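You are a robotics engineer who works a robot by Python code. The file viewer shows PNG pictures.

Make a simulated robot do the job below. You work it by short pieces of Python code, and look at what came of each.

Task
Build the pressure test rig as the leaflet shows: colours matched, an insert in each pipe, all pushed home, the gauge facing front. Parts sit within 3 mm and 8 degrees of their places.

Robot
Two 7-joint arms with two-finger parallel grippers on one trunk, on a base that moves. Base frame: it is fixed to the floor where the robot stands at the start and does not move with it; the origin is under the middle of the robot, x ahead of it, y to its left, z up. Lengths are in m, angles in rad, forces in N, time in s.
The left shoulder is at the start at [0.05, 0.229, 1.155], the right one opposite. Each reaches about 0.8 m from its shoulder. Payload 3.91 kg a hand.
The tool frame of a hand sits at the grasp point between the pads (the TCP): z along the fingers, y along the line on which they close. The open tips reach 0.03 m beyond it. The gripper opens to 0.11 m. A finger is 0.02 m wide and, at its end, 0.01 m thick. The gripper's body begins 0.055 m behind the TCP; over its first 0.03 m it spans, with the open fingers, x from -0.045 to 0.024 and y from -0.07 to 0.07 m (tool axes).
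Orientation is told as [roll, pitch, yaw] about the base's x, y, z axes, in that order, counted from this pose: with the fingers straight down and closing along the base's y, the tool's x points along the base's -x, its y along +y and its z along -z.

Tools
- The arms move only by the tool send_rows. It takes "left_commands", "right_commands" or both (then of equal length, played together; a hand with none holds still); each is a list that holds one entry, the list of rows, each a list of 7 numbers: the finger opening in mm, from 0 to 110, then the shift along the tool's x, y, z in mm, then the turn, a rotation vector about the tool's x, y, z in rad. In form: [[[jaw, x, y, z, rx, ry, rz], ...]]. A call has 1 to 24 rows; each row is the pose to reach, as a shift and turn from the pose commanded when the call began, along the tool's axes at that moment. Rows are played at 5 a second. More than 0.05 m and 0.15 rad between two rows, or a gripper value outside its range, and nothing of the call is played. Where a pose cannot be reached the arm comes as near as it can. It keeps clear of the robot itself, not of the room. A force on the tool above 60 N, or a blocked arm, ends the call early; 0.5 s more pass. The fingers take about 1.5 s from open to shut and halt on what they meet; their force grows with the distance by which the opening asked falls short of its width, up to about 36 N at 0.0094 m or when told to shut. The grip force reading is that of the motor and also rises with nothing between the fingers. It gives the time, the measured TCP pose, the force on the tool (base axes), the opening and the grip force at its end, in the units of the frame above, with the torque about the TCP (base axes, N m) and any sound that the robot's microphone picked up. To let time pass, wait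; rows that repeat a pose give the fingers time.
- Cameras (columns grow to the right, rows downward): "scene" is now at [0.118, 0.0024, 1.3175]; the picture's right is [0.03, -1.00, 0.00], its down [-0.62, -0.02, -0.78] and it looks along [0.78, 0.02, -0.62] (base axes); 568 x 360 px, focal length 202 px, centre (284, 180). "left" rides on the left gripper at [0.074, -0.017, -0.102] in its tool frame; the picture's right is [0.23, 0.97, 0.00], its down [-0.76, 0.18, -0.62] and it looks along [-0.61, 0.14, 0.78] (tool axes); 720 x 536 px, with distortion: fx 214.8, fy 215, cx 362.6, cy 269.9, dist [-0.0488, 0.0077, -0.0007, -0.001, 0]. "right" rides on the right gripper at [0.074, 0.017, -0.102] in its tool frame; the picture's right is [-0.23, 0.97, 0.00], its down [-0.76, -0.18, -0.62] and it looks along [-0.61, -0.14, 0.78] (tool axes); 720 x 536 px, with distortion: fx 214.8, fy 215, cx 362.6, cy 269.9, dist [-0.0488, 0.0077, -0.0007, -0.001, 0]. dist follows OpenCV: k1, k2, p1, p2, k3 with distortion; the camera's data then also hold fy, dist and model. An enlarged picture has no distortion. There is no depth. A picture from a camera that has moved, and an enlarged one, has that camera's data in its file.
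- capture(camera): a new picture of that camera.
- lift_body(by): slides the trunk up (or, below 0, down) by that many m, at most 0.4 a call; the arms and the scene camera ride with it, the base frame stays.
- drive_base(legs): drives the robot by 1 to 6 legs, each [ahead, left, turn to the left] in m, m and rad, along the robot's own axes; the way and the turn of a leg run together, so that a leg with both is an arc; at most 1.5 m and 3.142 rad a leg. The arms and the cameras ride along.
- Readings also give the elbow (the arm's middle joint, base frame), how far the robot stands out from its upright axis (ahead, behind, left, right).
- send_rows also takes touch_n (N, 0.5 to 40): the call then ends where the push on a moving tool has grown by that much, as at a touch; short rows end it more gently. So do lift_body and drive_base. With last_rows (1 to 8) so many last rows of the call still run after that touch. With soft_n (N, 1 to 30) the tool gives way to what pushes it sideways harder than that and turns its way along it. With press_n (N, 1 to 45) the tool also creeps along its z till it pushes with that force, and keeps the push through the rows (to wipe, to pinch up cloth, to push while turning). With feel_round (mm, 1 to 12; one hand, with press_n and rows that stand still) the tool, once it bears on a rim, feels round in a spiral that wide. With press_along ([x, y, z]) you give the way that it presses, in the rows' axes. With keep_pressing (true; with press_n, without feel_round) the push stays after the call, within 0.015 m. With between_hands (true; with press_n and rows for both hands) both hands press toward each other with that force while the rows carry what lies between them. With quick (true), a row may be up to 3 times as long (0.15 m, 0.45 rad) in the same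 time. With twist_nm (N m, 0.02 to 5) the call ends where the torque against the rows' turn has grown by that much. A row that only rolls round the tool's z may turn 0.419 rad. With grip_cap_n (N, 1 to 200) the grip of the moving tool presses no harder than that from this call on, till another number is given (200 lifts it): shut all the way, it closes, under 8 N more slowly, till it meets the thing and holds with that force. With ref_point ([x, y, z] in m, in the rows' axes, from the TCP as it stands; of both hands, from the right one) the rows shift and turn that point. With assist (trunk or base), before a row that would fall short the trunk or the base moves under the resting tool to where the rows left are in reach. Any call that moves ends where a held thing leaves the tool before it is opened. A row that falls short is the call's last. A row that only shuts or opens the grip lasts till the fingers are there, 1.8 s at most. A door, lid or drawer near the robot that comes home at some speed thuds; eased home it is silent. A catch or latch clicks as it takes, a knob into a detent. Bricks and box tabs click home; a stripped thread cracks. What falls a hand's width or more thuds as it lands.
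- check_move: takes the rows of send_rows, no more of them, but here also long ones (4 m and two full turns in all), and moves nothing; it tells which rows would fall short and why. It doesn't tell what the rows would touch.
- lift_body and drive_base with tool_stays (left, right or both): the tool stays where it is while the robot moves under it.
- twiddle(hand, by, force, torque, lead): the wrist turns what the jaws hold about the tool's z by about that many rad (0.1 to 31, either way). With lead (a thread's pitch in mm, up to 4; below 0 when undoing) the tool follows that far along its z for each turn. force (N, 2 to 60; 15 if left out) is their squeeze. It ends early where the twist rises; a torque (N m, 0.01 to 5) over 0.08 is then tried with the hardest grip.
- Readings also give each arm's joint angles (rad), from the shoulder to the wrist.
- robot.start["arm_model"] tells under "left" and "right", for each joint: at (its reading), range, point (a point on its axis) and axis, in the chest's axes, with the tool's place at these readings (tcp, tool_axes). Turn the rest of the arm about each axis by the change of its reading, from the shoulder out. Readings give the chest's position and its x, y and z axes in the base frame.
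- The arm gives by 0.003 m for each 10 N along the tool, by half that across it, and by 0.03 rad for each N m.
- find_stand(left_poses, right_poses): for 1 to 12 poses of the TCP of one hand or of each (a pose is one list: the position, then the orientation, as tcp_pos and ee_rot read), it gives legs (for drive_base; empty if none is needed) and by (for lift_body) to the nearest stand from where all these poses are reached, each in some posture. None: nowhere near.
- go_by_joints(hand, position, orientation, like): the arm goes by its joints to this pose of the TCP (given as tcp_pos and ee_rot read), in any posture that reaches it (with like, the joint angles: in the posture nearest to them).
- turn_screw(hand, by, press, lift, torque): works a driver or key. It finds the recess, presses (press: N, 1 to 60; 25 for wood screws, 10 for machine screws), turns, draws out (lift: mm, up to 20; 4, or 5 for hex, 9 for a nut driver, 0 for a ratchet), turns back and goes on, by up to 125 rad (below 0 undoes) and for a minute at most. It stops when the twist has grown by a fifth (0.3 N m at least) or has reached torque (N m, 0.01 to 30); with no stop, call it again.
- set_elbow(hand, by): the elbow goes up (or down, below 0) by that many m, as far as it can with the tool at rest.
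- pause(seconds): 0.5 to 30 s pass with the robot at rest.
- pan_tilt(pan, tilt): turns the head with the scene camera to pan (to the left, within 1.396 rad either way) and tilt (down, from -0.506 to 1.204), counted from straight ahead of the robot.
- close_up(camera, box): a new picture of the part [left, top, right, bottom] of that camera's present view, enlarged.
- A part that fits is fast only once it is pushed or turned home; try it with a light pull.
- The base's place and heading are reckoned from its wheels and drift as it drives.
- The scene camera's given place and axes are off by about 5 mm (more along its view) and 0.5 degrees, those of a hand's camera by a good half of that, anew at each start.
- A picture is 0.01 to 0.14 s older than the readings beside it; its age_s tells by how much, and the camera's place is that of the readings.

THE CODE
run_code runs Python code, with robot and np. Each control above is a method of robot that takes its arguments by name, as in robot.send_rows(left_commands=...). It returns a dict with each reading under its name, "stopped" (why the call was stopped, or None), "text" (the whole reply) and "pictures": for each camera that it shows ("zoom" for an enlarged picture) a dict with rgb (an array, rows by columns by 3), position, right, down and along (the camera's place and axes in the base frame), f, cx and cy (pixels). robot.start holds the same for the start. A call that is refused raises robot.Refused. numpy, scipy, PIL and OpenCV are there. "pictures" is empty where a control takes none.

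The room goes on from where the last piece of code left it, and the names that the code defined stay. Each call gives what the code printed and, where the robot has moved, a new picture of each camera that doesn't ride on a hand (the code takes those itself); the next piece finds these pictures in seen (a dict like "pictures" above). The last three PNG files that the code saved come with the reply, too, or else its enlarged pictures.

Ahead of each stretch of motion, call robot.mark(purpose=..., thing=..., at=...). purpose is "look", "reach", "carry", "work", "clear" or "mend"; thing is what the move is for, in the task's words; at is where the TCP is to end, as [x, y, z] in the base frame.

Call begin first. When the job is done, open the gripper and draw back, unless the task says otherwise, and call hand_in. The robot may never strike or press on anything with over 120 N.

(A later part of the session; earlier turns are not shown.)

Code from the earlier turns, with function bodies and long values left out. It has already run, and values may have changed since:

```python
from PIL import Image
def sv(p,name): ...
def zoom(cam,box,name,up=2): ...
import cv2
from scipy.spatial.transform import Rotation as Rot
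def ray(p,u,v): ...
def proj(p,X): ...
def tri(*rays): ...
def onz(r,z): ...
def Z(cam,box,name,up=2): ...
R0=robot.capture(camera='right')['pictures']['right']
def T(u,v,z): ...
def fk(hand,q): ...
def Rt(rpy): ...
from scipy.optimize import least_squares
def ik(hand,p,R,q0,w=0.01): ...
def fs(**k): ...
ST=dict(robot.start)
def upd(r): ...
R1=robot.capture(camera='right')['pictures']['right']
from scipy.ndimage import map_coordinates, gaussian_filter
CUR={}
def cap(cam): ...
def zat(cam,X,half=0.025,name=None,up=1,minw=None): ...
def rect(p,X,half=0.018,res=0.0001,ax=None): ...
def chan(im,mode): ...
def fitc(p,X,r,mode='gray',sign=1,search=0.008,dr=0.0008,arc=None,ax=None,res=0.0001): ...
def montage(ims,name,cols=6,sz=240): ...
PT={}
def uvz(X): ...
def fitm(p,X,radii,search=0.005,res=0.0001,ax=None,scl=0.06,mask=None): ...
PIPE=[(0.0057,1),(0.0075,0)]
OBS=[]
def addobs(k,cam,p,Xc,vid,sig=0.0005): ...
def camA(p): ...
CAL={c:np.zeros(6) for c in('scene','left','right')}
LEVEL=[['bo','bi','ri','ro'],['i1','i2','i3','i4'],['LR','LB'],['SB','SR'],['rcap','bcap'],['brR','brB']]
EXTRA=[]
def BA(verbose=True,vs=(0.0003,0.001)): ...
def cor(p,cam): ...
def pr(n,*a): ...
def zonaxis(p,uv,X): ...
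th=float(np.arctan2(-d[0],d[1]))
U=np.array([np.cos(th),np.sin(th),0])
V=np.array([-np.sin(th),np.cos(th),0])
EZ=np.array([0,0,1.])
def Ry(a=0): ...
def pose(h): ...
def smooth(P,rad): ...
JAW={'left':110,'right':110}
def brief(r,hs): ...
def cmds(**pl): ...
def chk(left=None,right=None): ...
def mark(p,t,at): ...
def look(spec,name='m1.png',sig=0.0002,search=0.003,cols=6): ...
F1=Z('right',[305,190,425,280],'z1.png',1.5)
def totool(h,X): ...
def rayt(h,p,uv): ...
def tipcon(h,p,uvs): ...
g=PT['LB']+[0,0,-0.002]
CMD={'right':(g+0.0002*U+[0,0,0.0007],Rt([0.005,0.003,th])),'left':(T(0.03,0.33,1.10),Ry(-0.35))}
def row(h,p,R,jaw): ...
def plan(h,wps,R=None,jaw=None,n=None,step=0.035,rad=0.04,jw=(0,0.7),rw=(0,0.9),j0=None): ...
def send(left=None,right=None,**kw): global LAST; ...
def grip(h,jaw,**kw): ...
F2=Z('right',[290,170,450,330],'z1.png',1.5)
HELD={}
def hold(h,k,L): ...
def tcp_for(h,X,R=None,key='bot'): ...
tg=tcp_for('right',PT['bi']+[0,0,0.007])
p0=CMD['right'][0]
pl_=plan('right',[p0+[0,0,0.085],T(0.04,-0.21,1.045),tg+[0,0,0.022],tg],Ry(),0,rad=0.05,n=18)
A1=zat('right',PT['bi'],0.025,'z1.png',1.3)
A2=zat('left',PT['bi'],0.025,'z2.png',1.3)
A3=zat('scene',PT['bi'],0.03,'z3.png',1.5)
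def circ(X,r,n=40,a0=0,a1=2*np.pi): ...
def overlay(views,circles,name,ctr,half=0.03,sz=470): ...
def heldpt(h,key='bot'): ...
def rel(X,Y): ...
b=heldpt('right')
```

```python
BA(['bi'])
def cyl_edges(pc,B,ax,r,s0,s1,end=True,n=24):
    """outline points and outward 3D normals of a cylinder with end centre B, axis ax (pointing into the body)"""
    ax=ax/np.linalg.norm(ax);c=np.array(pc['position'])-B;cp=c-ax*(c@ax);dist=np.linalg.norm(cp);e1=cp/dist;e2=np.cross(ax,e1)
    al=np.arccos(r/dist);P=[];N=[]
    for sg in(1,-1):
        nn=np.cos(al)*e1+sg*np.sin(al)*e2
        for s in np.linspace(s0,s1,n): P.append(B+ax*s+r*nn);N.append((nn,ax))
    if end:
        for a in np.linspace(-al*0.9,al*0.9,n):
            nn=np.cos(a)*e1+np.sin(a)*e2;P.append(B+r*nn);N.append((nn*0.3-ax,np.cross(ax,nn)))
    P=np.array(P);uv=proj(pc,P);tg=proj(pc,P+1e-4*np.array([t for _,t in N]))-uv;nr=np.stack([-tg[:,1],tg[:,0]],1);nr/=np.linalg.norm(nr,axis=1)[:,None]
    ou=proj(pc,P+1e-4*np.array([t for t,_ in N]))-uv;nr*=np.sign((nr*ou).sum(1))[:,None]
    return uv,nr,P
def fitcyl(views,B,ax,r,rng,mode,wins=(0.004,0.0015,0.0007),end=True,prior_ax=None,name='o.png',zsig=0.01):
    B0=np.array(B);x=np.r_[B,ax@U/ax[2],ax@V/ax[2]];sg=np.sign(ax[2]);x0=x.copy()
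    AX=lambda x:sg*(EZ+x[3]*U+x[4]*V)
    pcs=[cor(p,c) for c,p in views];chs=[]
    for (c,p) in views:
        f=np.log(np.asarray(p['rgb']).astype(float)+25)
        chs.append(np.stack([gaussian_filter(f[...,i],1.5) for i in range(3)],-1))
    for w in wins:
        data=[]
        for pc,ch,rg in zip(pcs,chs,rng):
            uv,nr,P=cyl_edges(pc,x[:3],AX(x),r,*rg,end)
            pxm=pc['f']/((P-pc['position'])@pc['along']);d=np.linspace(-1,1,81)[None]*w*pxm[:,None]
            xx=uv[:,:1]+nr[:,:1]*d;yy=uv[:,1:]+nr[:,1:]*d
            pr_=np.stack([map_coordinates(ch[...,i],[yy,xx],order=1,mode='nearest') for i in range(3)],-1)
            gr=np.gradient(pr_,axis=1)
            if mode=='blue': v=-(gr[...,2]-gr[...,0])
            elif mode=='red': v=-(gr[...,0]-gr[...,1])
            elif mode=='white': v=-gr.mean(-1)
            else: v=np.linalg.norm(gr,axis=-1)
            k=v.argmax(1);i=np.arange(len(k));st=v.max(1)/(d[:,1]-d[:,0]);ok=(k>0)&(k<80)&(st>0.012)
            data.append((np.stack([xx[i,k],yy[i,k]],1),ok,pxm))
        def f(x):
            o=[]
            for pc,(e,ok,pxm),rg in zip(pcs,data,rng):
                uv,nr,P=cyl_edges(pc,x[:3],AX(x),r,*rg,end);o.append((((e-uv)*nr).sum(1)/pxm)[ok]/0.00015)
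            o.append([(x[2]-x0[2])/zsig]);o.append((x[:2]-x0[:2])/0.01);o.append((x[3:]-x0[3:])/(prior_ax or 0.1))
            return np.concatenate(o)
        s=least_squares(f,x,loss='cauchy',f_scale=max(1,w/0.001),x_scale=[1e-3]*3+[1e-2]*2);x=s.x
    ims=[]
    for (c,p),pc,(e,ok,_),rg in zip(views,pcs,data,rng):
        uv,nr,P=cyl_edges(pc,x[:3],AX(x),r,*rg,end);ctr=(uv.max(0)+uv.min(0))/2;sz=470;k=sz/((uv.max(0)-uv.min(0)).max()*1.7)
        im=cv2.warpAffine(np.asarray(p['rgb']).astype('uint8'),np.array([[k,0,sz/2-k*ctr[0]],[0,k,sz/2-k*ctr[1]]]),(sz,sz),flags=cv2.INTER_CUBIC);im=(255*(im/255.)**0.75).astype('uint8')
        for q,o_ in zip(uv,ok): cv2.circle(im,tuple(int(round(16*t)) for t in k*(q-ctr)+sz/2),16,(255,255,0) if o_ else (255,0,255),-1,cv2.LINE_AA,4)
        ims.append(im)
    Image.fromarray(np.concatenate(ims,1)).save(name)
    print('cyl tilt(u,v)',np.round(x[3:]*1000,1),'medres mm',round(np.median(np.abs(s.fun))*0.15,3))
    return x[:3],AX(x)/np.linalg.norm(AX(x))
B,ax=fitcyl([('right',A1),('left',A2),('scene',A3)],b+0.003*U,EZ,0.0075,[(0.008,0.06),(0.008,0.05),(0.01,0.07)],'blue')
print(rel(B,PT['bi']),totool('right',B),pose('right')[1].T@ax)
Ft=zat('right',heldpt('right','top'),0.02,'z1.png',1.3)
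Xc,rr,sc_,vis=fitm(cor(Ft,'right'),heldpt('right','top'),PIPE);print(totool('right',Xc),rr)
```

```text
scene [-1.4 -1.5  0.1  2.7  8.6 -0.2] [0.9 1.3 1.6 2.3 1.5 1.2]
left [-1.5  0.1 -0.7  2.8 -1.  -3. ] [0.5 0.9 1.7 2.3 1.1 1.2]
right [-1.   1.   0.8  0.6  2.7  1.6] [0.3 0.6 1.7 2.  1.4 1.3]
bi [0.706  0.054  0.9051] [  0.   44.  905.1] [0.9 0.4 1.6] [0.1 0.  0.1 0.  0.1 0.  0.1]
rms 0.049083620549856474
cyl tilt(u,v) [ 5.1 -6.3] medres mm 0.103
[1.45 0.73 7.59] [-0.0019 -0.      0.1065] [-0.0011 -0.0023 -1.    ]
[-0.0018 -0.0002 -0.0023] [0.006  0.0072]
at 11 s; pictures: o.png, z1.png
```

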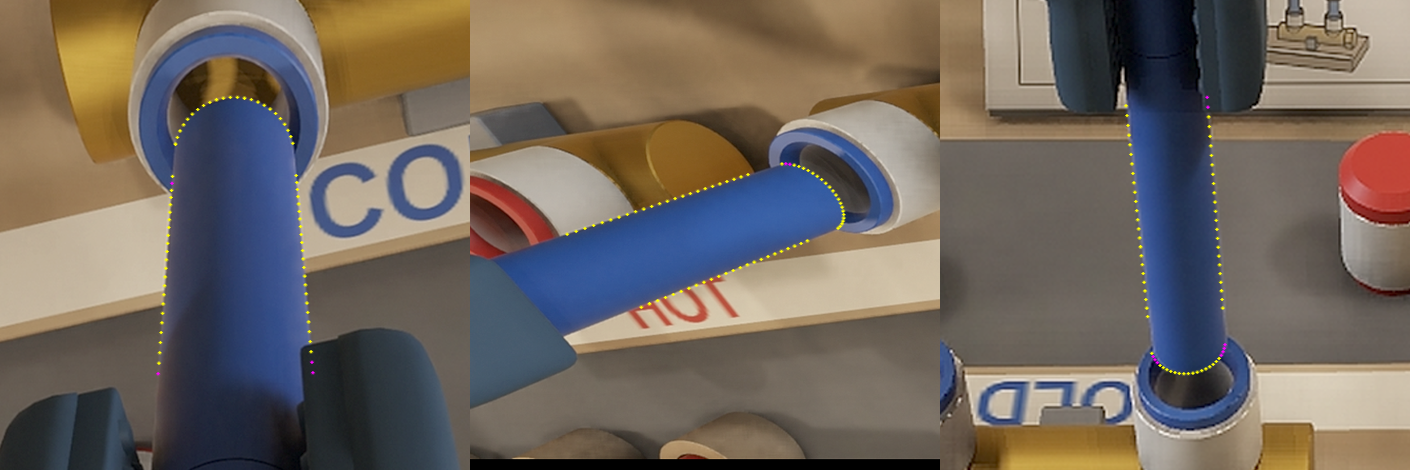

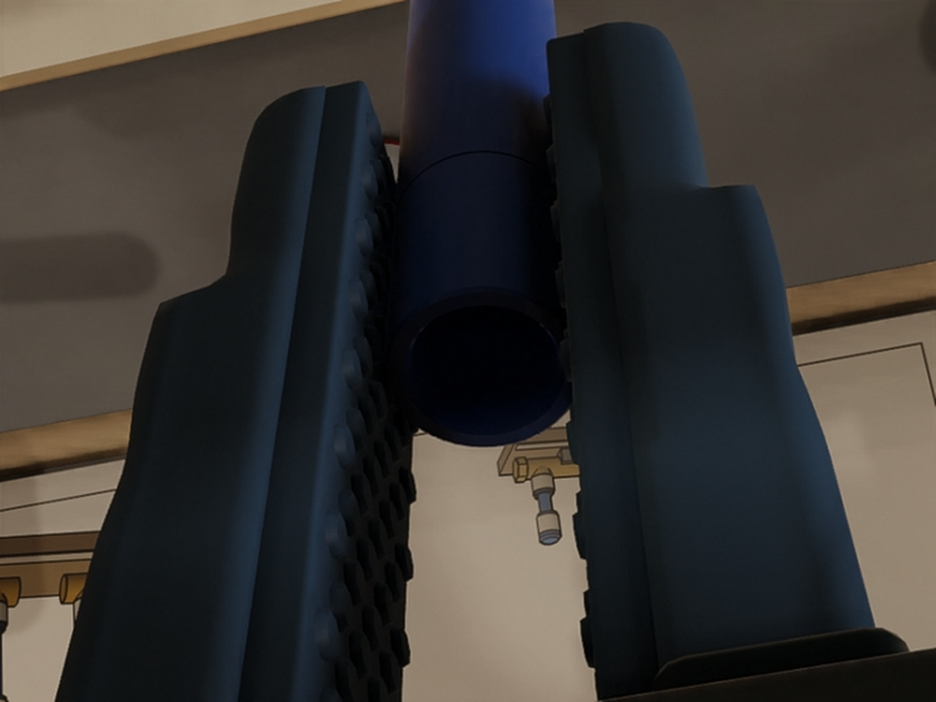

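```python
f2=cor(F2,'right')
Xc,rr,sc_,vis=fitm(f2,PT['LB'],PIPE);print(rel(Xc,PT['LB']),rr)
Xc2,rr,sc_,vis2=fitm(f2,PT['SR'],PIPE);print(rel(Xc2,PT['SR']),rr)
Xh=PT['LB']*[1,1,0]+[0,0,0.8531]
Xc3,rr,sc_,vis3=fitm(f2,Xh,[(0.0085,0),(0.0125,0)]);print(rel(Xc3,Xh),rr)
montage([('LB',vis),('SR',vis2),('holder',vis3)],'m1.png',3,400)
```

```text
[ 0.67 -1.45  0.  ] [0.006  0.0072]
[ 0.41 -0.66  0.  ] [0.006  0.0074]
[ 0.62 -0.99  0.  ] [0.0082 0.0127]
at 11 s; pictures: m1.png
```

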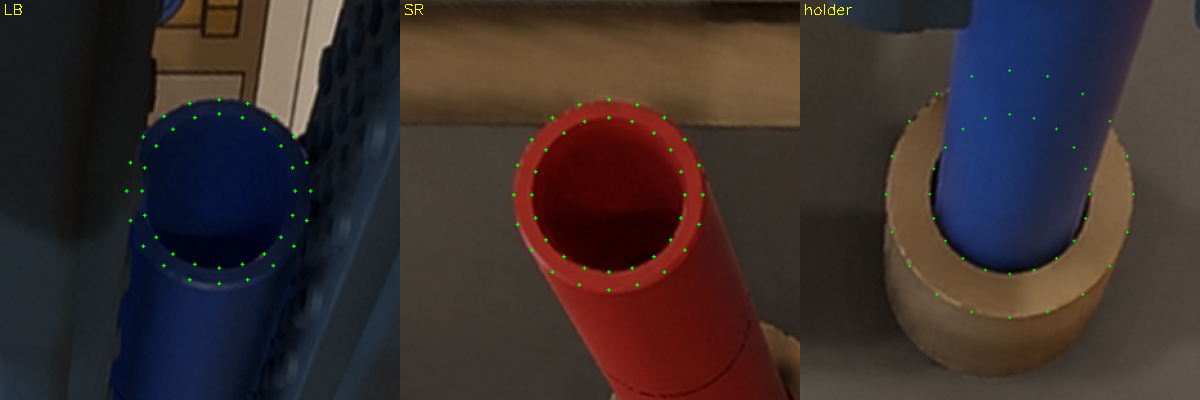

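```python
def cint(p,P,rpy):
    R=Rt(rpy);print(np.round(R.T@(np.array(p['position'])-P)*1000,1),np.round(R.T@np.array(p['along']),4),np.round(R.T@np.array(p['right']),4))
cint(R0,np.array(robot.start['right_tcp_pos']),robot.start['right_ee_rot'])
cint(R1,np.array([0.6288,-0.1823,1.1395]),[0.001,0,0.206])
cint(F1,T(.084,-.2686,.9971),[-0.005,-0.003,th+.0004])
cint(F2,T(.0854,-.2698,.9408),[0.004,0.006,th+.0014])
cint(Ft,pose('right')[0],ST['right_ee_rot'])
print(ST['right_ee_rot'],ST['right_tcp_pos'],PT['LB'],uvz(PT['LB']))
for p,uv in((F2,(502,470)),(Ft,(487,366))): print((uv[0]-p['cx'])/p['f'],(uv[1]-p['cy'])/p['f'])
```

```text
[  73.6   17.3 -102.1] [-0.6071 -0.1394  0.7823] [-0.2277  0.9737 -0.0032]
[  72.1   17.8 -101.9] [-0.6064 -0.1442  0.782 ] [-0.2295  0.9733  0.0016]
[  73.8   17.9 -102.3] [-0.6049 -0.1417  0.7835] [-0.2276  0.9737  0.0005]
[  74.4   16.3 -102.2] [-0.6061 -0.1415  0.7826] [-0.2271  0.9738  0.0002]
[  71.9   17.4 -101.7] [-0.6075 -0.1411  0.7817] [-0.2272  0.9738 -0.0008]
[0.004, 0.004, 0.241] [0.7059, 0.0543, 1.0192] [ 0.8622 -0.2308  0.943 ] [ 0.0842 -0.2697  0.943 ]
0.0007005744710662742 -0.03409462425855868
0.004139331458919079 -0.03340903083171125
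at 11 s; pictures: none, as the robot has not moved
```

```python
def vkey(cam,pos): return cam+str(tuple(np.round(pos,4).tolist()))
for o_ in OBS: o_['vid']=vkey(o_['cam'],o_['pos'])
def addobs(k,cam,p,Xc,vid=None,sig=0.0002):
    OBS.append(dict(k=k,cam=cam,vid=vkey(cam,p['position']),pos=np.array(p['position'],float),A=camA(p),X=np.array(Xc),sig=sig))
VD={}
def BA(verbose=True,vs=(0.0006,0.0007)):
    ks=sorted({o['k'] for o in OBS});vids=sorted({o['vid'] for o in OBS});cams=['scene','left','right']
    ki=np.array([ks.index(o['k']) for o in OBS]);vi=np.array([vids.index(o['vid']) for o in OBS]);ci=np.array([cams.index(o['cam']) for o in OBS])
    pos=np.array([o['pos'] for o in OBS]);A=np.array([o['A'] for o in OBS]);Xo=np.array([o['X'] for o in OBS]);sg=np.array([o['sig'] for o in OBS])
    d=np.einsum('nij,ni->nj',A,Xo-pos);d/=np.linalg.norm(d,axis=1)[:,None]
    e1=np.cross(d,[0,1,0]);e1/=np.linalg.norm(e1,axis=1)[:,None];e2=np.cross(d,e1)
    x0=np.r_[np.concatenate([CAL[c] for c in cams]),np.concatenate([VD.get(v,np.zeros(6)) for v in vids]),np.concatenate([PT[k] for k in ks])]
    pri=np.r_[[.003,.003,.005,.006,.006,.006],[.002,.002,.003,.004,.004,.004]*2,([vs[0]]*3+[vs[1]]*3)*len(vids)]
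    n0=len(pri)
    def f(x,raw=False):
        cal=x[:18].reshape(3,6)[ci]+x[18:n0].reshape(-1,6)[vi];P=x[n0:].reshape(-1,3)
        q=np.einsum('nij,ni->nj',A,P[ki]-pos)-cal[:,:3];q=Rot.from_rotvec(-cal[:,3:]).apply(q)
        e=np.stack([(q*e1).sum(1),(q*e2).sum(1)],1)
        if raw: return e
        ex=[]
        for g in LEVEL:
            g=[ks.index(k) for k in g if k in ks]
            if len(g)>1: ex+=list((P[g,2]-P[g,2].mean())/0.0001)
        D={k:P[i] for i,k in enumerate(ks)};CC={c:x[6*i:6*i+6] for i,c in enumerate(cams)}
        for fn in EXTRA: ex+=list(np.atleast_1d(fn(D,CC)))
        ex+=list(((P-x0[n0:].reshape(-1,3))/0.02).ravel())
        return np.r_[(e/sg[:,None]).ravel(),x[:n0]/pri,ex]
    s=least_squares(f,x0,loss='soft_l1',f_scale=2,x_scale=1e-3,max_nfev=15)
    for i,c in enumerate(cams): CAL[c]=s.x[6*i:6*i+6]
    for i,v in enumerate(vids): VD[v]=s.x[18+6*i:24+6*i]
    for i,k in enumerate(ks): PT[k]=s.x[n0+3*i:n0+3*i+3]
    e=f(s.x,True)
    if verbose:
        for i,k in enumerate(ks):
            if verbose is True or k in verbose: print(k,np.round(uvz(PT[k])*1000,1),np.round(np.linalg.norm(e[ki==i],axis=1)*1000,1)[-8:])
        print('rms',round(np.sqrt((e**2).mean())*1000,3))
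def cor(p,cam,view=True):
    q=dict(p);A=camA(p);c=CAL[cam]+(VD.get(vkey(cam,p['position']),0) if view else 0)
    q['position']=np.array(p['position'])+A@c[:3];A2=A@Rot.from_rotvec(c[3:]).as_matrix()
    q['right'],q['down'],q['along']=A2.T;return q
def mountA(al,ri):
    al=np.array(al);ri=np.array(ri);A=np.stack([ri,np.cross(al,ri),al],1);a,_,b=np.linalg.svd(A);return a@b
MOUNT={'right':(np.array([.0737,.0172,-.102]),mountA([-0.6064,-0.1416,0.7824],[-0.2278,0.9737,0])),'left':(np.array([.0737,-.0172,-.102]),mountA([-0.6064,0.1416,0.7824],[0.2278,0.9737,0]))}
def tipcon(h,p,uvs):
    o,A=MOUNT[h];ds=[camA(p).T@ray(p,*uv)[1] for uv in uvs]
    def fn(D,CC):
        c=CC[h];oo=o+A@c[:3];X=[onz((oo,A@Rot.from_rotvec(c[3:]).apply(d)),0.03) for d in ds]
        return [(X[0][0]+X[1][0])/2/0.0005,(X[0][1]+X[2][1])/2/0.0003]
    return fn
EXTRA[1]=tipcon('right',F1,[(246,358),(320,565),(741,252)])
def vpose(h):
    "hand pose as its own camera (registered on the parts) tells it"
    p=CUR[h];o,A=MOUNT[h];vd=VD.get(vkey(h,p['position']),np.zeros(6));Ac=camA(p)
    pos=np.array(p['position'])+Ac@vd[:3];R=Ac@Rot.from_rotvec(vd[3:]).as_matrix()@A.T
    return pos-R@o,R
BA(['bi','LR','SB'])
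for c_ in CAL: print(c_,np.round(CAL[c_]*1000,1))
for v in VD: print(v,np.round(VD[v]*1000,1))
B,ax=fitcyl([('right',A1),('left',A2),('scene',A3)],B,EZ,0.0075,[(0.008,0.06),(0.008,0.05),(0.01,0.07)],'blue')
P_,R_=vpose('right')
print(rel(B,PT['bi']),R_.T@(B-P_),R_.T@ax,rel(P_,CMD['right'][0]))
```

```text
LR [  86.  -109.1  942.6] [0.1 0.1 0.1 0.1]
SB [  85.2 -164.2  902.6] [0.1 0.1 0.2 0.1]
bi [  0.1  44.5 904.9] [0.1 0.  0.1 0.  0.1 0.1 0.1]
rms 0.046
scene [-1.9 -1.2  0.2  2.9  8.6 -0.3]
left [-0.9 -0.1 -0.7  2.4 -0.6 -3.1]
right [-0.6  0.5  0.9 -0.2  3.1  1.6]
left(0.5934, 0.3297, 1.2036) [ 0.  -0.1 -0.3  0.  -0.3 -0.1]
left(0.6564, 0.063, 1.2352) [-0.1  0.1  0.3  0.   0.2 -0. ]
right(0.5546, -0.1797, 1.2414) [ 0.3 -0.7 -0.4  0.2  0.5 -0.3]
right(0.6324, 0.0537, 1.1213) [-0.4  0.1  0.1 -0.  -0.3  0.2]
right(0.7854, -0.2295, 1.0991) [-0.   0.5  0.3 -0.2 -0.2  0.2]
scene(0.4018, -0.0721, 1.3174) [-0.   0.   0.1 -0.1  0.   0.1]
scene(0.402, -0.0722, 1.3178) [-0.  -0.1 -0.1  0.1  0.1 -0.1]
scene(0.4021, -0.0722, 1.3201) [-0. -0.  0.  0.  0.  0.]
cyl tilt(u,v) [-1.1 -6.1] medres mm 0.127
[1.5  0.4  7.54] [0.0001 0.0004 0.1066] [ 0.0038 -0.0017 -1.    ] [ 1.32  0.36 -0.96]
at 11 s; pictures: o.png
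```

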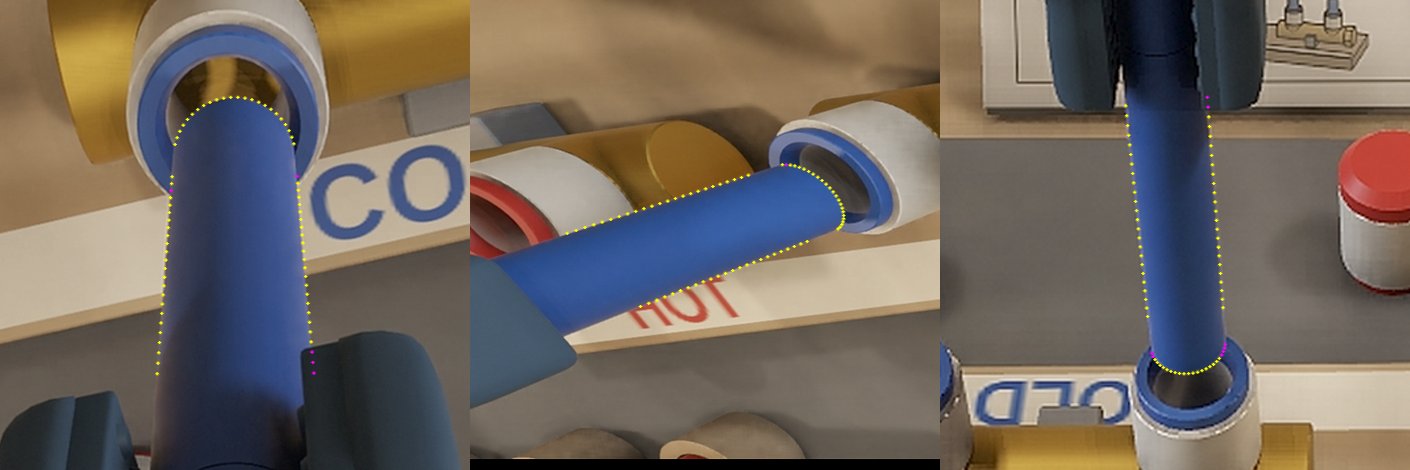

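```python
def line(h,pts,R=None,jaw=None):
    R=CMD[h][1] if R is None else R;jaw=JAW[h] if jaw is None else jaw
    return [(np.array(p),R,jaw) for p in pts]
p0=CMD['right'][0];dxy=(PT['bi']-B)*[1,1,0];z_hover=pose('right')[0][2];gap=B[2]-PT['bi'][2]
pts=[p0+dxy-EZ*z for z in (0.003,0.007,0.011,0.015,0.019,0.023,0.027,0.031,0.035,0.039)]
mark('work','long blue pipe',pts[-2])
r=send(right=line('right',pts),touch_n=6)
print('depth',(z_hover-pose('right')[0][2]-gap)*1000)
```

```text
t=14.0 stopped=stopped in row 10 (right hand): the force on the tool changed by as much as was asked; the commanded pose now lies on the row's line, as far along as the tool got
 right uvz=[ -0.8  43.5 989.3] rot=[0.001  0.003  0.0034] F=[0.7 1.9 0.1] T=[-0.05, -0.01, 0.03] w=0.014 g=35.9
 right joints allow a turn about the tool's z of: [5.236, -1.047]
 heard: snap
 stopped in row 10 (right hand): the force on the tool changed by as much as was asked; the commanded pose now lies on the row's line, as far along as the tool got
  meas-cmd [0. 0. 0.] [1.  3.  3.4]
depth 22.3636036296011
at 14 s; pictures: scene
```

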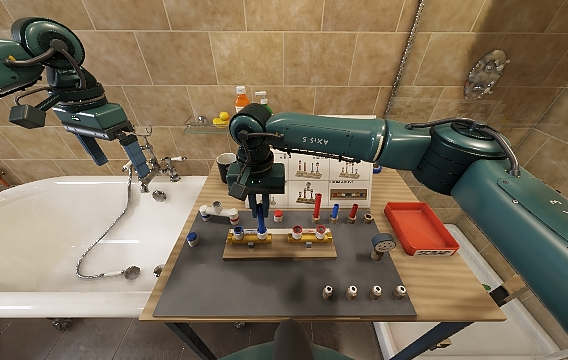

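```python
def send(left=None,right=None,**kw):
    global LAST
    old={h:CMD[h] for h in CMD}
    r=upd(robot.send_rows(**cmds(left=left,right=right),**kw));LAST=r
    hs=[h for h,v in(('left',left),('right',right)) if v is not None]
    for h,v in(('left',left),('right',right)):
        if v is not None:
            JAW[h]=v[-1][2]
            if 'press_n' in kw or 'soft_n' in kw or kw.get('last_rows'): CMD[h]=(pose(h)[0],v[-1][1])
            elif r['stopped']:
                P=[old[h][0]]+[x[0] for x in v];m=pose(h)[0];best=(9,)
                for i in range(len(v)):
                    d=P[i+1]-P[i];t=np.clip((m-P[i])@d/(d@d+1e-12),0,1);q=P[i]+t*d
                    if np.linalg.norm(q-m)<best[0]: best=(np.linalg.norm(q-m),q,v[i][1])
                CMD[h]=(best[1],best[2])
            elif np.linalg.norm(pose(h)[0]-v[-1][0])>0.015: CMD[h]=pose(h)
            else: CMD[h]=(np.array(v[-1][0]),v[-1][1])
    s=f"t={r['time_s']} stop={str(r['stopped'])[:75]}"
    for h in hs:
        s+=f"\n {h} uvz={np.round(uvz(pose(h)[0])*1000,1)} m-c={rel(pose(h)[0],CMD[h][0])} rot-c={np.round(Rot.from_matrix(pose(h)[1]@CMD[h][1].T).as_rotvec()@np.stack([U,V,EZ],1)*1000)} F={np.round([np.dot(r[h+'_wrist_force'],a) for a in (U,V,EZ)],1)} T={r[h+'_wrist_torque']} w={r[h+'_width']} g={r[h+'_grasp_force']}"
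    known=('time_s','left_','right_','trunk travel','robot x','stands out','chest','head pan','stopped in','left joints','right joints')
    print(s,*[l for l in r['text'].split('\n') if not l.startswith(known) or any(l.startswith(h+'_mean') for h in hs)],sep='\n ')
    return r
CMD['right']=(np.r_[pts[-1][:2],pose('right')[0][2]],CMD['right'][1])
for c_ in('scene','left','right'): cap(c_)
print('vz',vpose('right')[0][2],'pipe depth',(PT['bi'][2]-vpose('right')[0][2]+0.1066)*1000)
A2=zat('left',PT['bi'],0.025,'z1.png',1.3)
p0=CMD['right'][0]
r=send(right=line('right',[p0-EZ*z for z in (0.003,0.006,0.009,0.012,0.015)]),touch_n=22)
for c_ in('scene','left','right'): cap(c_)
print('vz',vpose('right')[0][2],'pipe depth',(PT['bi'][2]-vpose('right')[0][2]+0.1066)*1000)
A2=zat('left',PT['bi'],0.025,'z2.png',1.3)
Ft2=zat('right',heldpt('right','top'),0.02,'z3.png',1.3)
```

```text
vz 0.9905471621578634 pipe depth 20.940276017097997
t=15.6 stop=stopped in row 5 (right hand): the force on the tool changed by as much as 
 right uvz=[ -0.8  43.7 989.2] m-c=[ 0.06  0.35 -0.  ] rot-c=[ 3. -3.  1.] F=[1.2 0.3 2.9] T=[0.03, -0.06, 0.01] w=0.014 g=35.9
vz 0.9898983405768207 pipe depth 21.589097598140732
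at 16 s; pictures: scene, z1.png, z2.png, z3.png
```

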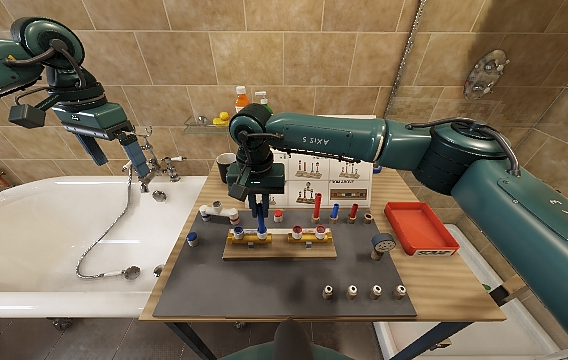

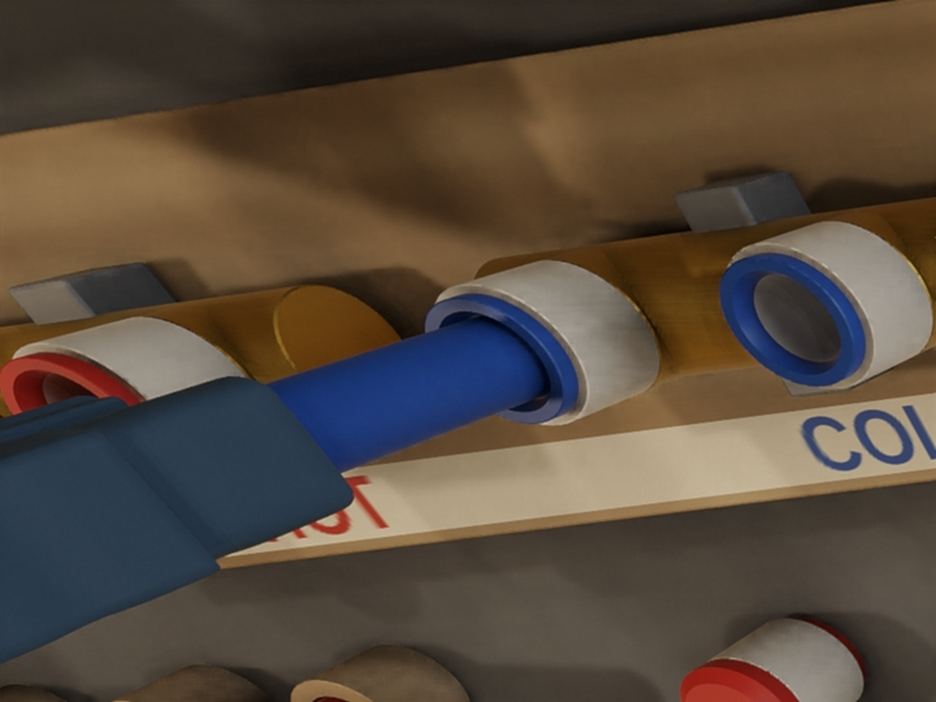

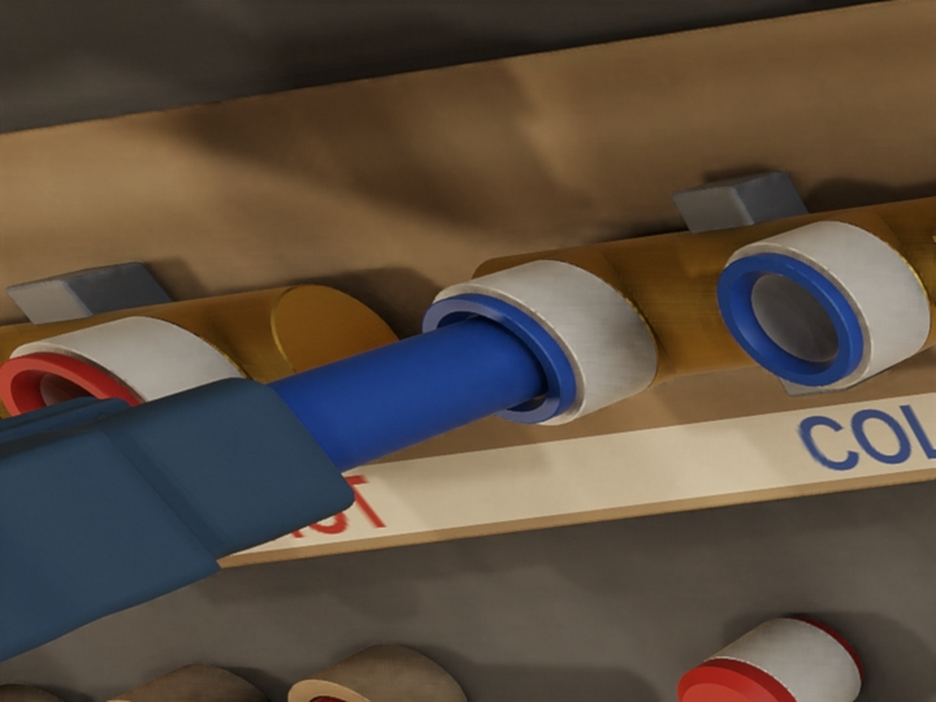

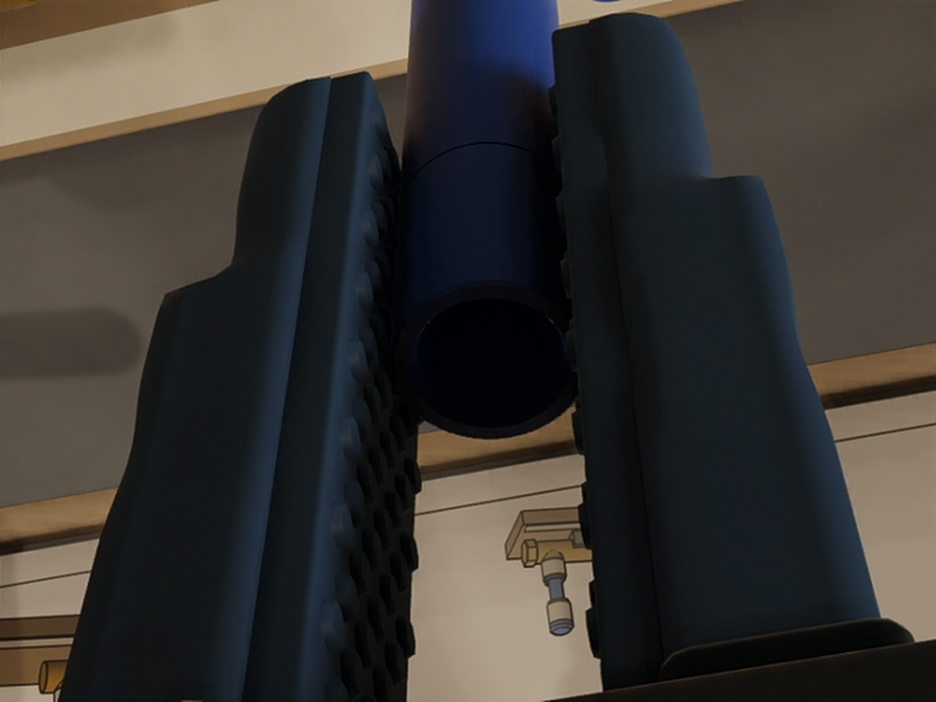

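```python
p0=CMD['right'][0]
r=send(right=line('right',[p0+EZ*0.0015,p0+EZ*0.0028]))
cap('right');print('vz',vpose('right')[0][2])
```

```text
t=16.1 stop=None
 right uvz=[ -0.9  43.7 989.2] m-c=[-0.04  0.37 -2.8 ] rot-c=[ 3. -3.  1.] F=[ 2.1  0.4 -4.1] T=[0.09, -0.2, 0.02] w=0.014 g=36.0
vz 0.9899011607649887
at 16 s; pictures: scene
```

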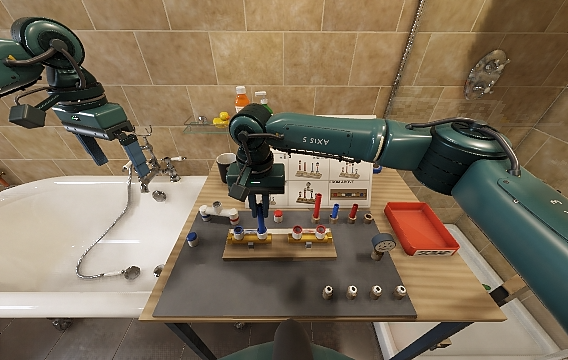

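```python
mark('clear','long blue pipe',CMD['right'][0])
grip('right',32)
p0=CMD['right'][0];g=PT['LR']+[0,0,-0.001]
pl_=plan('right',[p0+0.04*U+0.028*EZ,g+0.07*EZ,g],Ry(),32,rad=0.035,n=13)
mark('reach','long red pipe',g)
send(right=pl_)
cap('right');P_,R_=vpose('right');print('true-cmd',rel(P_,g))
look({'right':['LR','SB','SR','rcap']})
```

```text
t=17.3 stop=None
 right uvz=[ -0.9  43.7 989.3] m-c=[-0.04  0.37 -2.7 ] rot-c=[ 3. -3.  1.] F=[-0.4 -0.2 -0.1] T=[-0.01, 0.0, 0.0] w=0.0325 g=0.3
 right_mean force: [0.22, 0.03, 0.07]
t=20.2 stop=None
 right uvz=[  84.5 -110.7  939.9] m-c=[-1.43 -1.56 -1.74] rot-c=[ 2. -3.  2.] F=[-0.3  0.4  0. ] T=[0.02, -0.03, 0.0] w=0.0325 g=0.0
true-cmd [-0.1  -0.19 -0.42]
LR right off [ 0.68 -0.03] r [6.06 7.29] 0.0284
SB right off [ 0.59 -0.35] r [6.03 7.43] 0.03
SR right off [ 0.55 -0.73] r [6.03 7.56] 0.0292
rcap right off [0.09 0.44] r [10.01] 0.028
at 20 s; pictures: scene, m1.png
```

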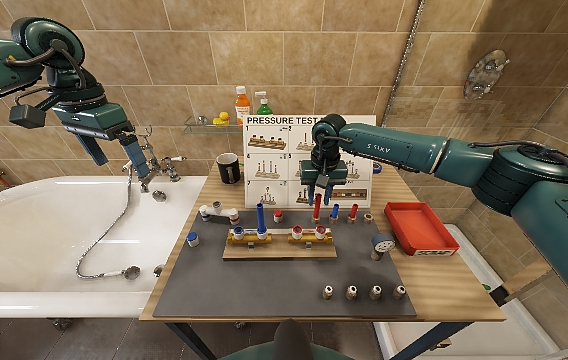

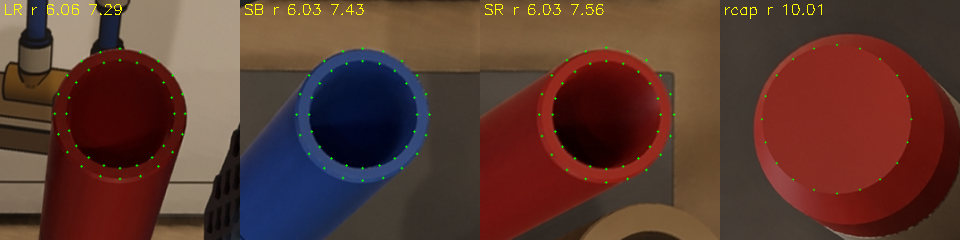

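```python
BA(['LR'])
def hold(h,k,L):
    P,R=vpose(h);top=R.T@(PT[k]-P);bot=R.T@(PT[k]-[0,0,L]-P);top[1]=bot[1]=0.0002
    HELD[h]=dict(k=k,top=top,bot=bot,L=L);print('held',np.round(top*1000,1),np.round(bot*1000,1))
def heldpt(h,key='bot'):
    p,R=vpose(h);return p+R@HELD[h][key]
hold('right','LR',0.109)
grip('right',0)
tg=tcp_for('right',PT['ri']+[0,0,0.007])
p0=CMD['right'][0]
pl_=plan('right',[p0+[0,0,0.10],tg+[0,0,0.02],tg],Ry(),0,rad=0.05,n=12)
mark('carry','long red pipe',tg)
send(right=pl_)
def measure_pipe(h,k,socks,mode,lmax,cams=('right','left','scene')):
    look({c:socks[c] for c in cams},'m1.png');BA(False)
    vs=[(c,zat(c,PT[k]+[0,0,0.015],0.03,None,1.3)) for c in cams]
    B,ax=fitcyl(vs,heldpt(h),EZ,0.0075,[(0.008,lmax)]*len(vs),mode,prior_ax=0.02,zsig=0.002)
    print('pred',rel(heldpt(h),PT[k]),'meas',rel(B,PT[k]));return B,ax
B,ax=measure_pipe('right','ri',{'right':['bo','ro','ri'],'left':['bo','bcap','rcap'],'scene':['bo','ro']},'red',0.05)
```

```text
LR [  86.1 -109.1  942.8] [0.  0.1 0.1 0.1 0. ]
rms 0.047
held [-0.2  0.2 -2. ] [  0.1   0.2 107. ]
t=21.0 stop=None
 right uvz=[  85.6 -108.9  940.5] m-c=[-0.38  0.24 -1.14] rot-c=[ 2. -3.  2.] F=[-0.2 -0.7  1.7] T=[0.0, -0.01, -0.01] w=0.0143 g=35.8
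 right_mean force: [0.25, 0.46, -0.35]
t=23.8 stop=None
 right uvz=[   0.9  -44.7 1019. ] m-c=[0.53 1.03 0.04] rot-c=[2. 3. 2.] F=[ 0.4  0.8 -0.5] T=[0.0, 0.03, -0.02] w=0.0142 g=35.6
bo right off [0.71 0.86] r [ 9.13 11.26] 0.0297
ro right off [0.73 0.92] r [ 9.1  11.26] 0.0295
ri right off [0.67 0.91] r [ 9.17 11.37] 0.0206
bo left off [ 0.02 -0.05] r [ 9.18 11.23] 0.0284
bcap left off [0.02 0.07] r [9.99] 0.0246
rcap left off [0.05 0.05] r [10.03] 0.0259
bo scene off [0.   0.02] r [ 9.08 11.42] 0.0273
ro scene off [ 0.02 -0.01] r [ 9.16 11.58] 0.0288
cyl tilt(u,v) [1.3 1.7] medres mm 0.134
pred [0.36 1.23 6.4 ] meas [-0.05  0.99  6.91]
at 24 s; pictures: scene, m1.png, o.png
```

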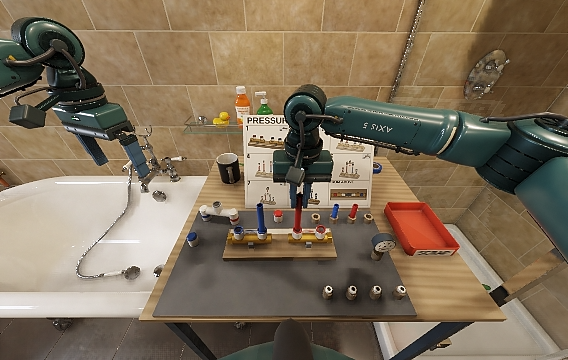

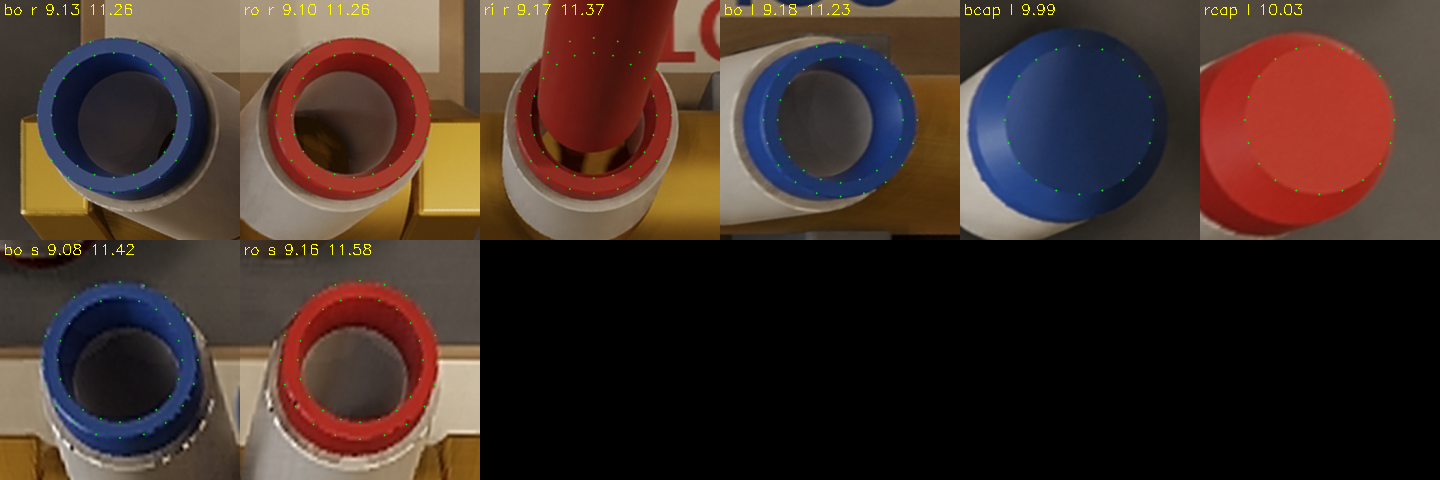

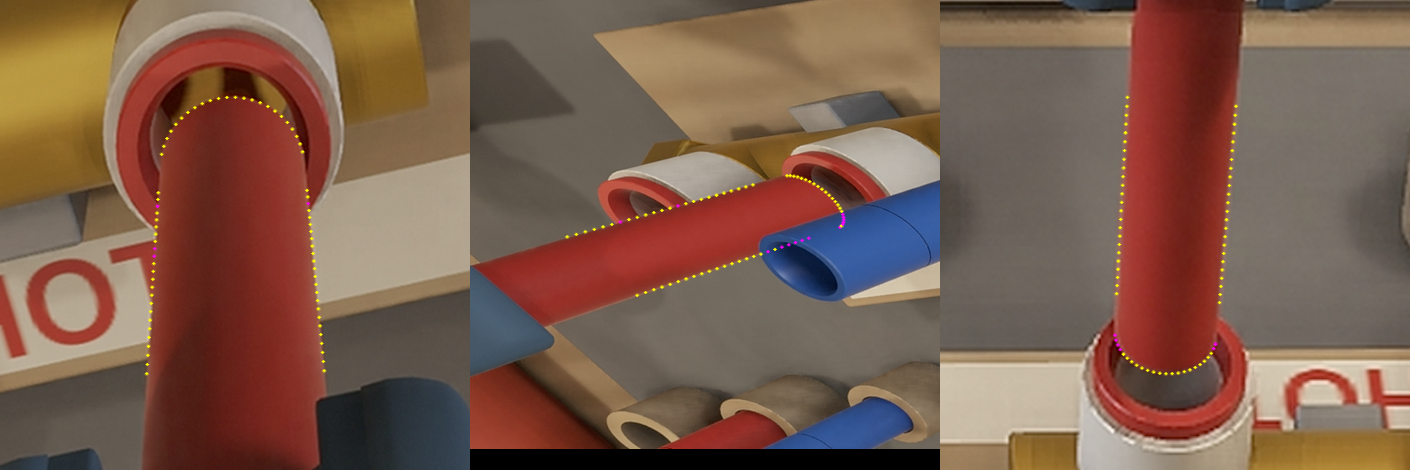

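```python
def push(h,B,tgt,depth,thing,F=20,extra=0.014,step=0.004):
    p0=CMD[h][0];dxy=(tgt-B)*[1,1,0];gap=B[2]-tgt[2];z0=vpose(h)[0][2]
    tot=gap+depth+extra;zs=np.r_[0.003,np.arange(0.007,tot,step),tot]
    pts=[p0+dxy-EZ*z for z in zs]
    mark('work',thing,p0+dxy-EZ*(gap+depth))
    r=send(**{h:line(h,pts)},touch_n=F)
    cap(h);d=(z0-vpose(h)[0][2]-gap);print('depth mm',round(d*1000,2));return r,d
def pull(h,N=4.0):
    p0=CMD[h][0];f0=ST[h+'_wrist_force'][2];d=(max(f0,0)+N)/2500
    cap(h);z0=vpose(h)[0][2]
    r=send(**{h:line(h,[p0+EZ*d*0.55,p0+EZ*d])});cap(h);print('pull cmd',round(d*1000,1),'rose',round((vpose(h)[0][2]-z0)*1000,2));return r
r,d=push('right',B,PT['ri'],0.022,'long red pipe')
if 'snap' in r['text'] and d>0.020: pull('right')
```

```text
t=26.7 stop=stopped in row 11 (right hand): the force on the tool changed by as much as
 right uvz=[  0.6 -45.9 988.3] m-c=[ 0.16  0.76 -0.  ] rot-c=[3. 0. 1.] F=[-2.3  0.   3.4] T=[-0.04, 0.05, 0.0] w=0.0142 g=35.5
 heard: snap
depth mm 22.73
t=27.2 stop=None
 right uvz=[  0.4 -46.  988.3] m-c=[-0.05  0.71 -2.96] rot-c=[ 3. -2.  1.] F=[-0.5  0.8 -4.8] T=[0.03, 0.0, 0.0] w=0.0142 g=36.0
pull cmd 3.0 rose 0.04
at 27 s; pictures: scene
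```

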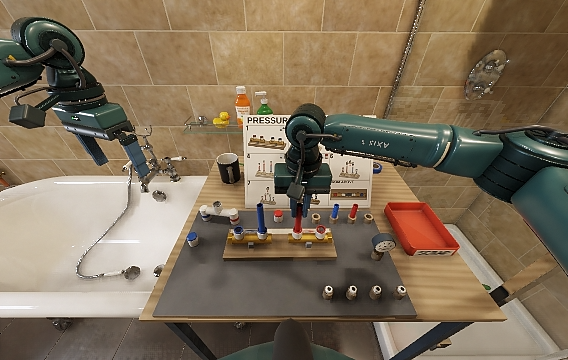

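```python
mark('clear','long red pipe',CMD['right'][0])
grip('right',32)
p0=CMD['right'][0];g=PT['SB']+[0,0,0.001]
pl_=plan('right',[p0+0.04*U+0.02*EZ,g+0.075*EZ,g],Ry(),32,rad=0.04,n=12)
mark('reach','short blue pipe',g)
send(right=pl_)
look({'right':['SB','SR']});BA(['SB']);P_,R_=vpose('right');print('true-cmd',rel(P_,g))
hold('right','SB',0.069)
```

```text
t=28.2 stop=None
 right uvz=[  0.6 -45.9 988.5] m-c=[ 0.16  0.76 -2.76] rot-c=[ 3. -2.  1.] F=[-0.9 -0.3  0. ] T=[0.0, 0.01, -0.03] w=0.0324 g=0.2
 right_mean force: [-0.3, 0.03, -0.07]
t=30.9 stop=None
 right uvz=[  86.3 -162.3  904.3] m-c=[0.87 1.72 0.45] rot-c=[-1. -1.  2.] F=[0.  0.6 0.5] T=[0.02, 0.04, -0.02] w=0.0324 g=0.0
SB right off [1.71 0.31] r [6.05 7.27] 0.0285
SR right off [ 1.63 -0.02] r [6.04 7.27] 0.03
SB [  85.8 -163.9  903. ] [0.1 0.1 0.2 0.1 0.1 0.1]
rms 0.045
true-cmd [ 0.78  1.07 -0.28]
held [0.5 0.2 0.5] [ 0.7  0.2 69.5]
at 31 s; pictures: scene, m1.png
```

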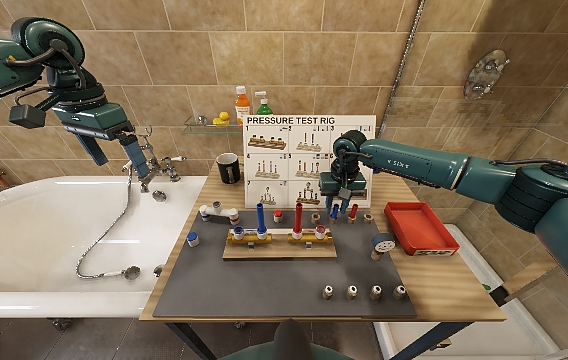

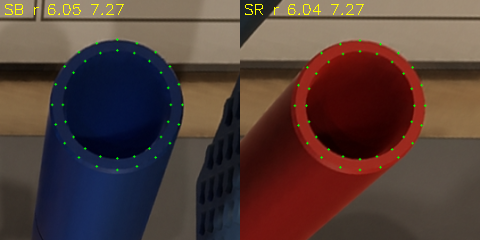

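```python
grip('right',0)
tg=tcp_for('right',PT['bo']+[0,0,0.007])
p0=CMD['right'][0]
pl_=plan('right',[np.r_[p0[:2],1.005],T(0.062,0.104,1.008),tg+[0,0,0.018],tg],Ry(),0,rad=0.055,n=18)
print(np.round([uvz(x[0])*1000 for x in pl_]))
chk(right=pl_)
mark('carry','short blue pipe',tg)
send(right=pl_)
B,ax=measure_pipe('right','bo',{'right':['bo'],'left':['bcap','brB'],'scene':['bcap','ro']},'blue',0.03)
```

```text
t=31.7 stop=None
 right uvz=[  85.6 -164.9  903.2] m-c=[ 0.13 -0.88 -0.65] rot-c=[-1. -1.  2.] F=[ 0.1 -0.4 -0.4] T=[0.03, -0.02, 0.04] w=0.0145 g=36.1
 right_mean force: [0.05, -0.2, -0.01]
[[  85. -164.  911.]
 [  85. -164.  926.]
 [  85. -164.  948.]
 [  85. -160.  977.]
 [  83. -141.  999.]
 [  81. -112. 1005.]
 [  78.  -83. 1006.]
 [  76.  -53. 1006.]
 [  73.  -24. 1007.]
 [  71.    6. 1007.]
 [  68.   36. 1007.]
 [  65.   65. 1007.]
 [  55.   92. 1007.]
 [  35.  104. 1004.]
 [  17.  104. 1001.]
 [   5.  105.  994.]
 [   1.  105.  986.]
 [   1.  105.  982.]]
every row is in reach
t=35.6 stop=None
 right uvz=[  0.4 106.  981.1] m-c=[-0.89  1.42 -0.63] rot-c=[-1. -1.  2.] F=[ 1.3 -0.5 -0.4] T=[-0.02, 0.0, -0.02] w=0.0145 g=35.8
bo right off [-0.16 -0.3 ] r [ 9.14 11.44] 0.0204
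bcap left off [0.43 0.06] r [9.98] 0.0235
brB left off [0.25 0.13] r [8.98] 0.0199
bcap scene off [ 0.   -0.06] r [9.96] 0.0277
ro scene off [-0.03 -0.11] r [ 9.12 11.56] 0.0293
cyl tilt(u,v) [-6.6  2.7] medres mm 0.083
pred [1.23 0.71 6.86] meas [1.28 0.82 7.09]
at 36 s; pictures: scene, m1.png, o.png
```

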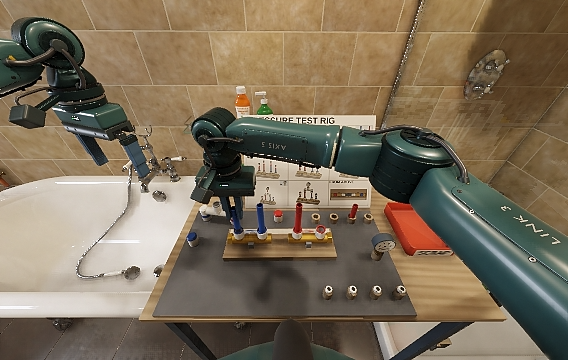

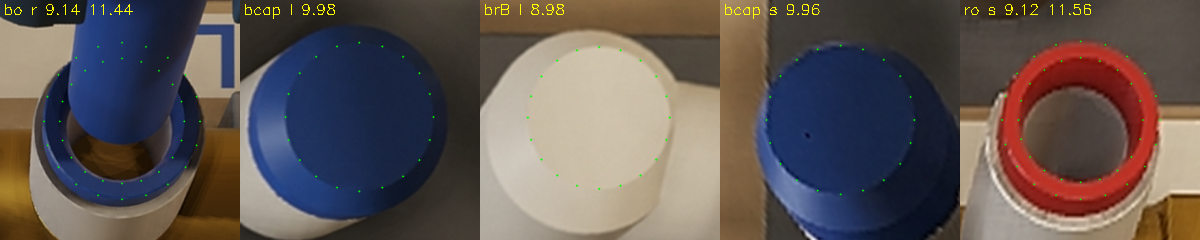

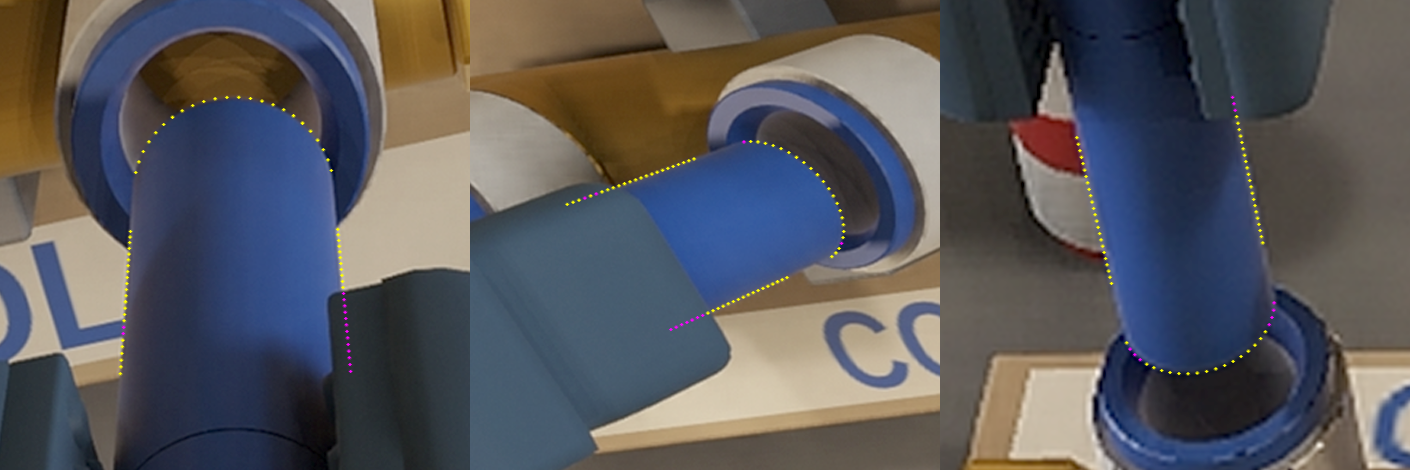

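```python
r,d=push('right',B,PT['bo'],0.022,'short blue pipe')
if 'snap' in r['text'] and d>0.020: pull('right')
cap('scene');zat('scene',PT['bo']+[0,0,0.06],0.07,'z1.png',2);
```

```text
t=38.5 stop=stopped in row 12 (right hand): the force on the tool changed by as much as
 right uvz=[  0.7 103.9 952.2] m-c=[ 0.71  0.21 -0.  ] rot-c=[ 0. -3.  2.] F=[-1.1 -0.2  3.4] T=[0.06, 0.04, 0.06] w=0.0145 g=35.9
 heard: snap
depth mm 22.28
t=39.0 stop=None
 right uvz=[  0.7 103.9 952.2] m-c=[ 0.69  0.12 -2.96] rot-c=[ 0. -3.  2.] F=[ 0.4  0.3 -4.7] T=[0.09, -0.01, 0.0] w=0.0145 g=35.6
pull cmd 3.0 rose -0.01
at 39 s; pictures: scene, z1.png
```

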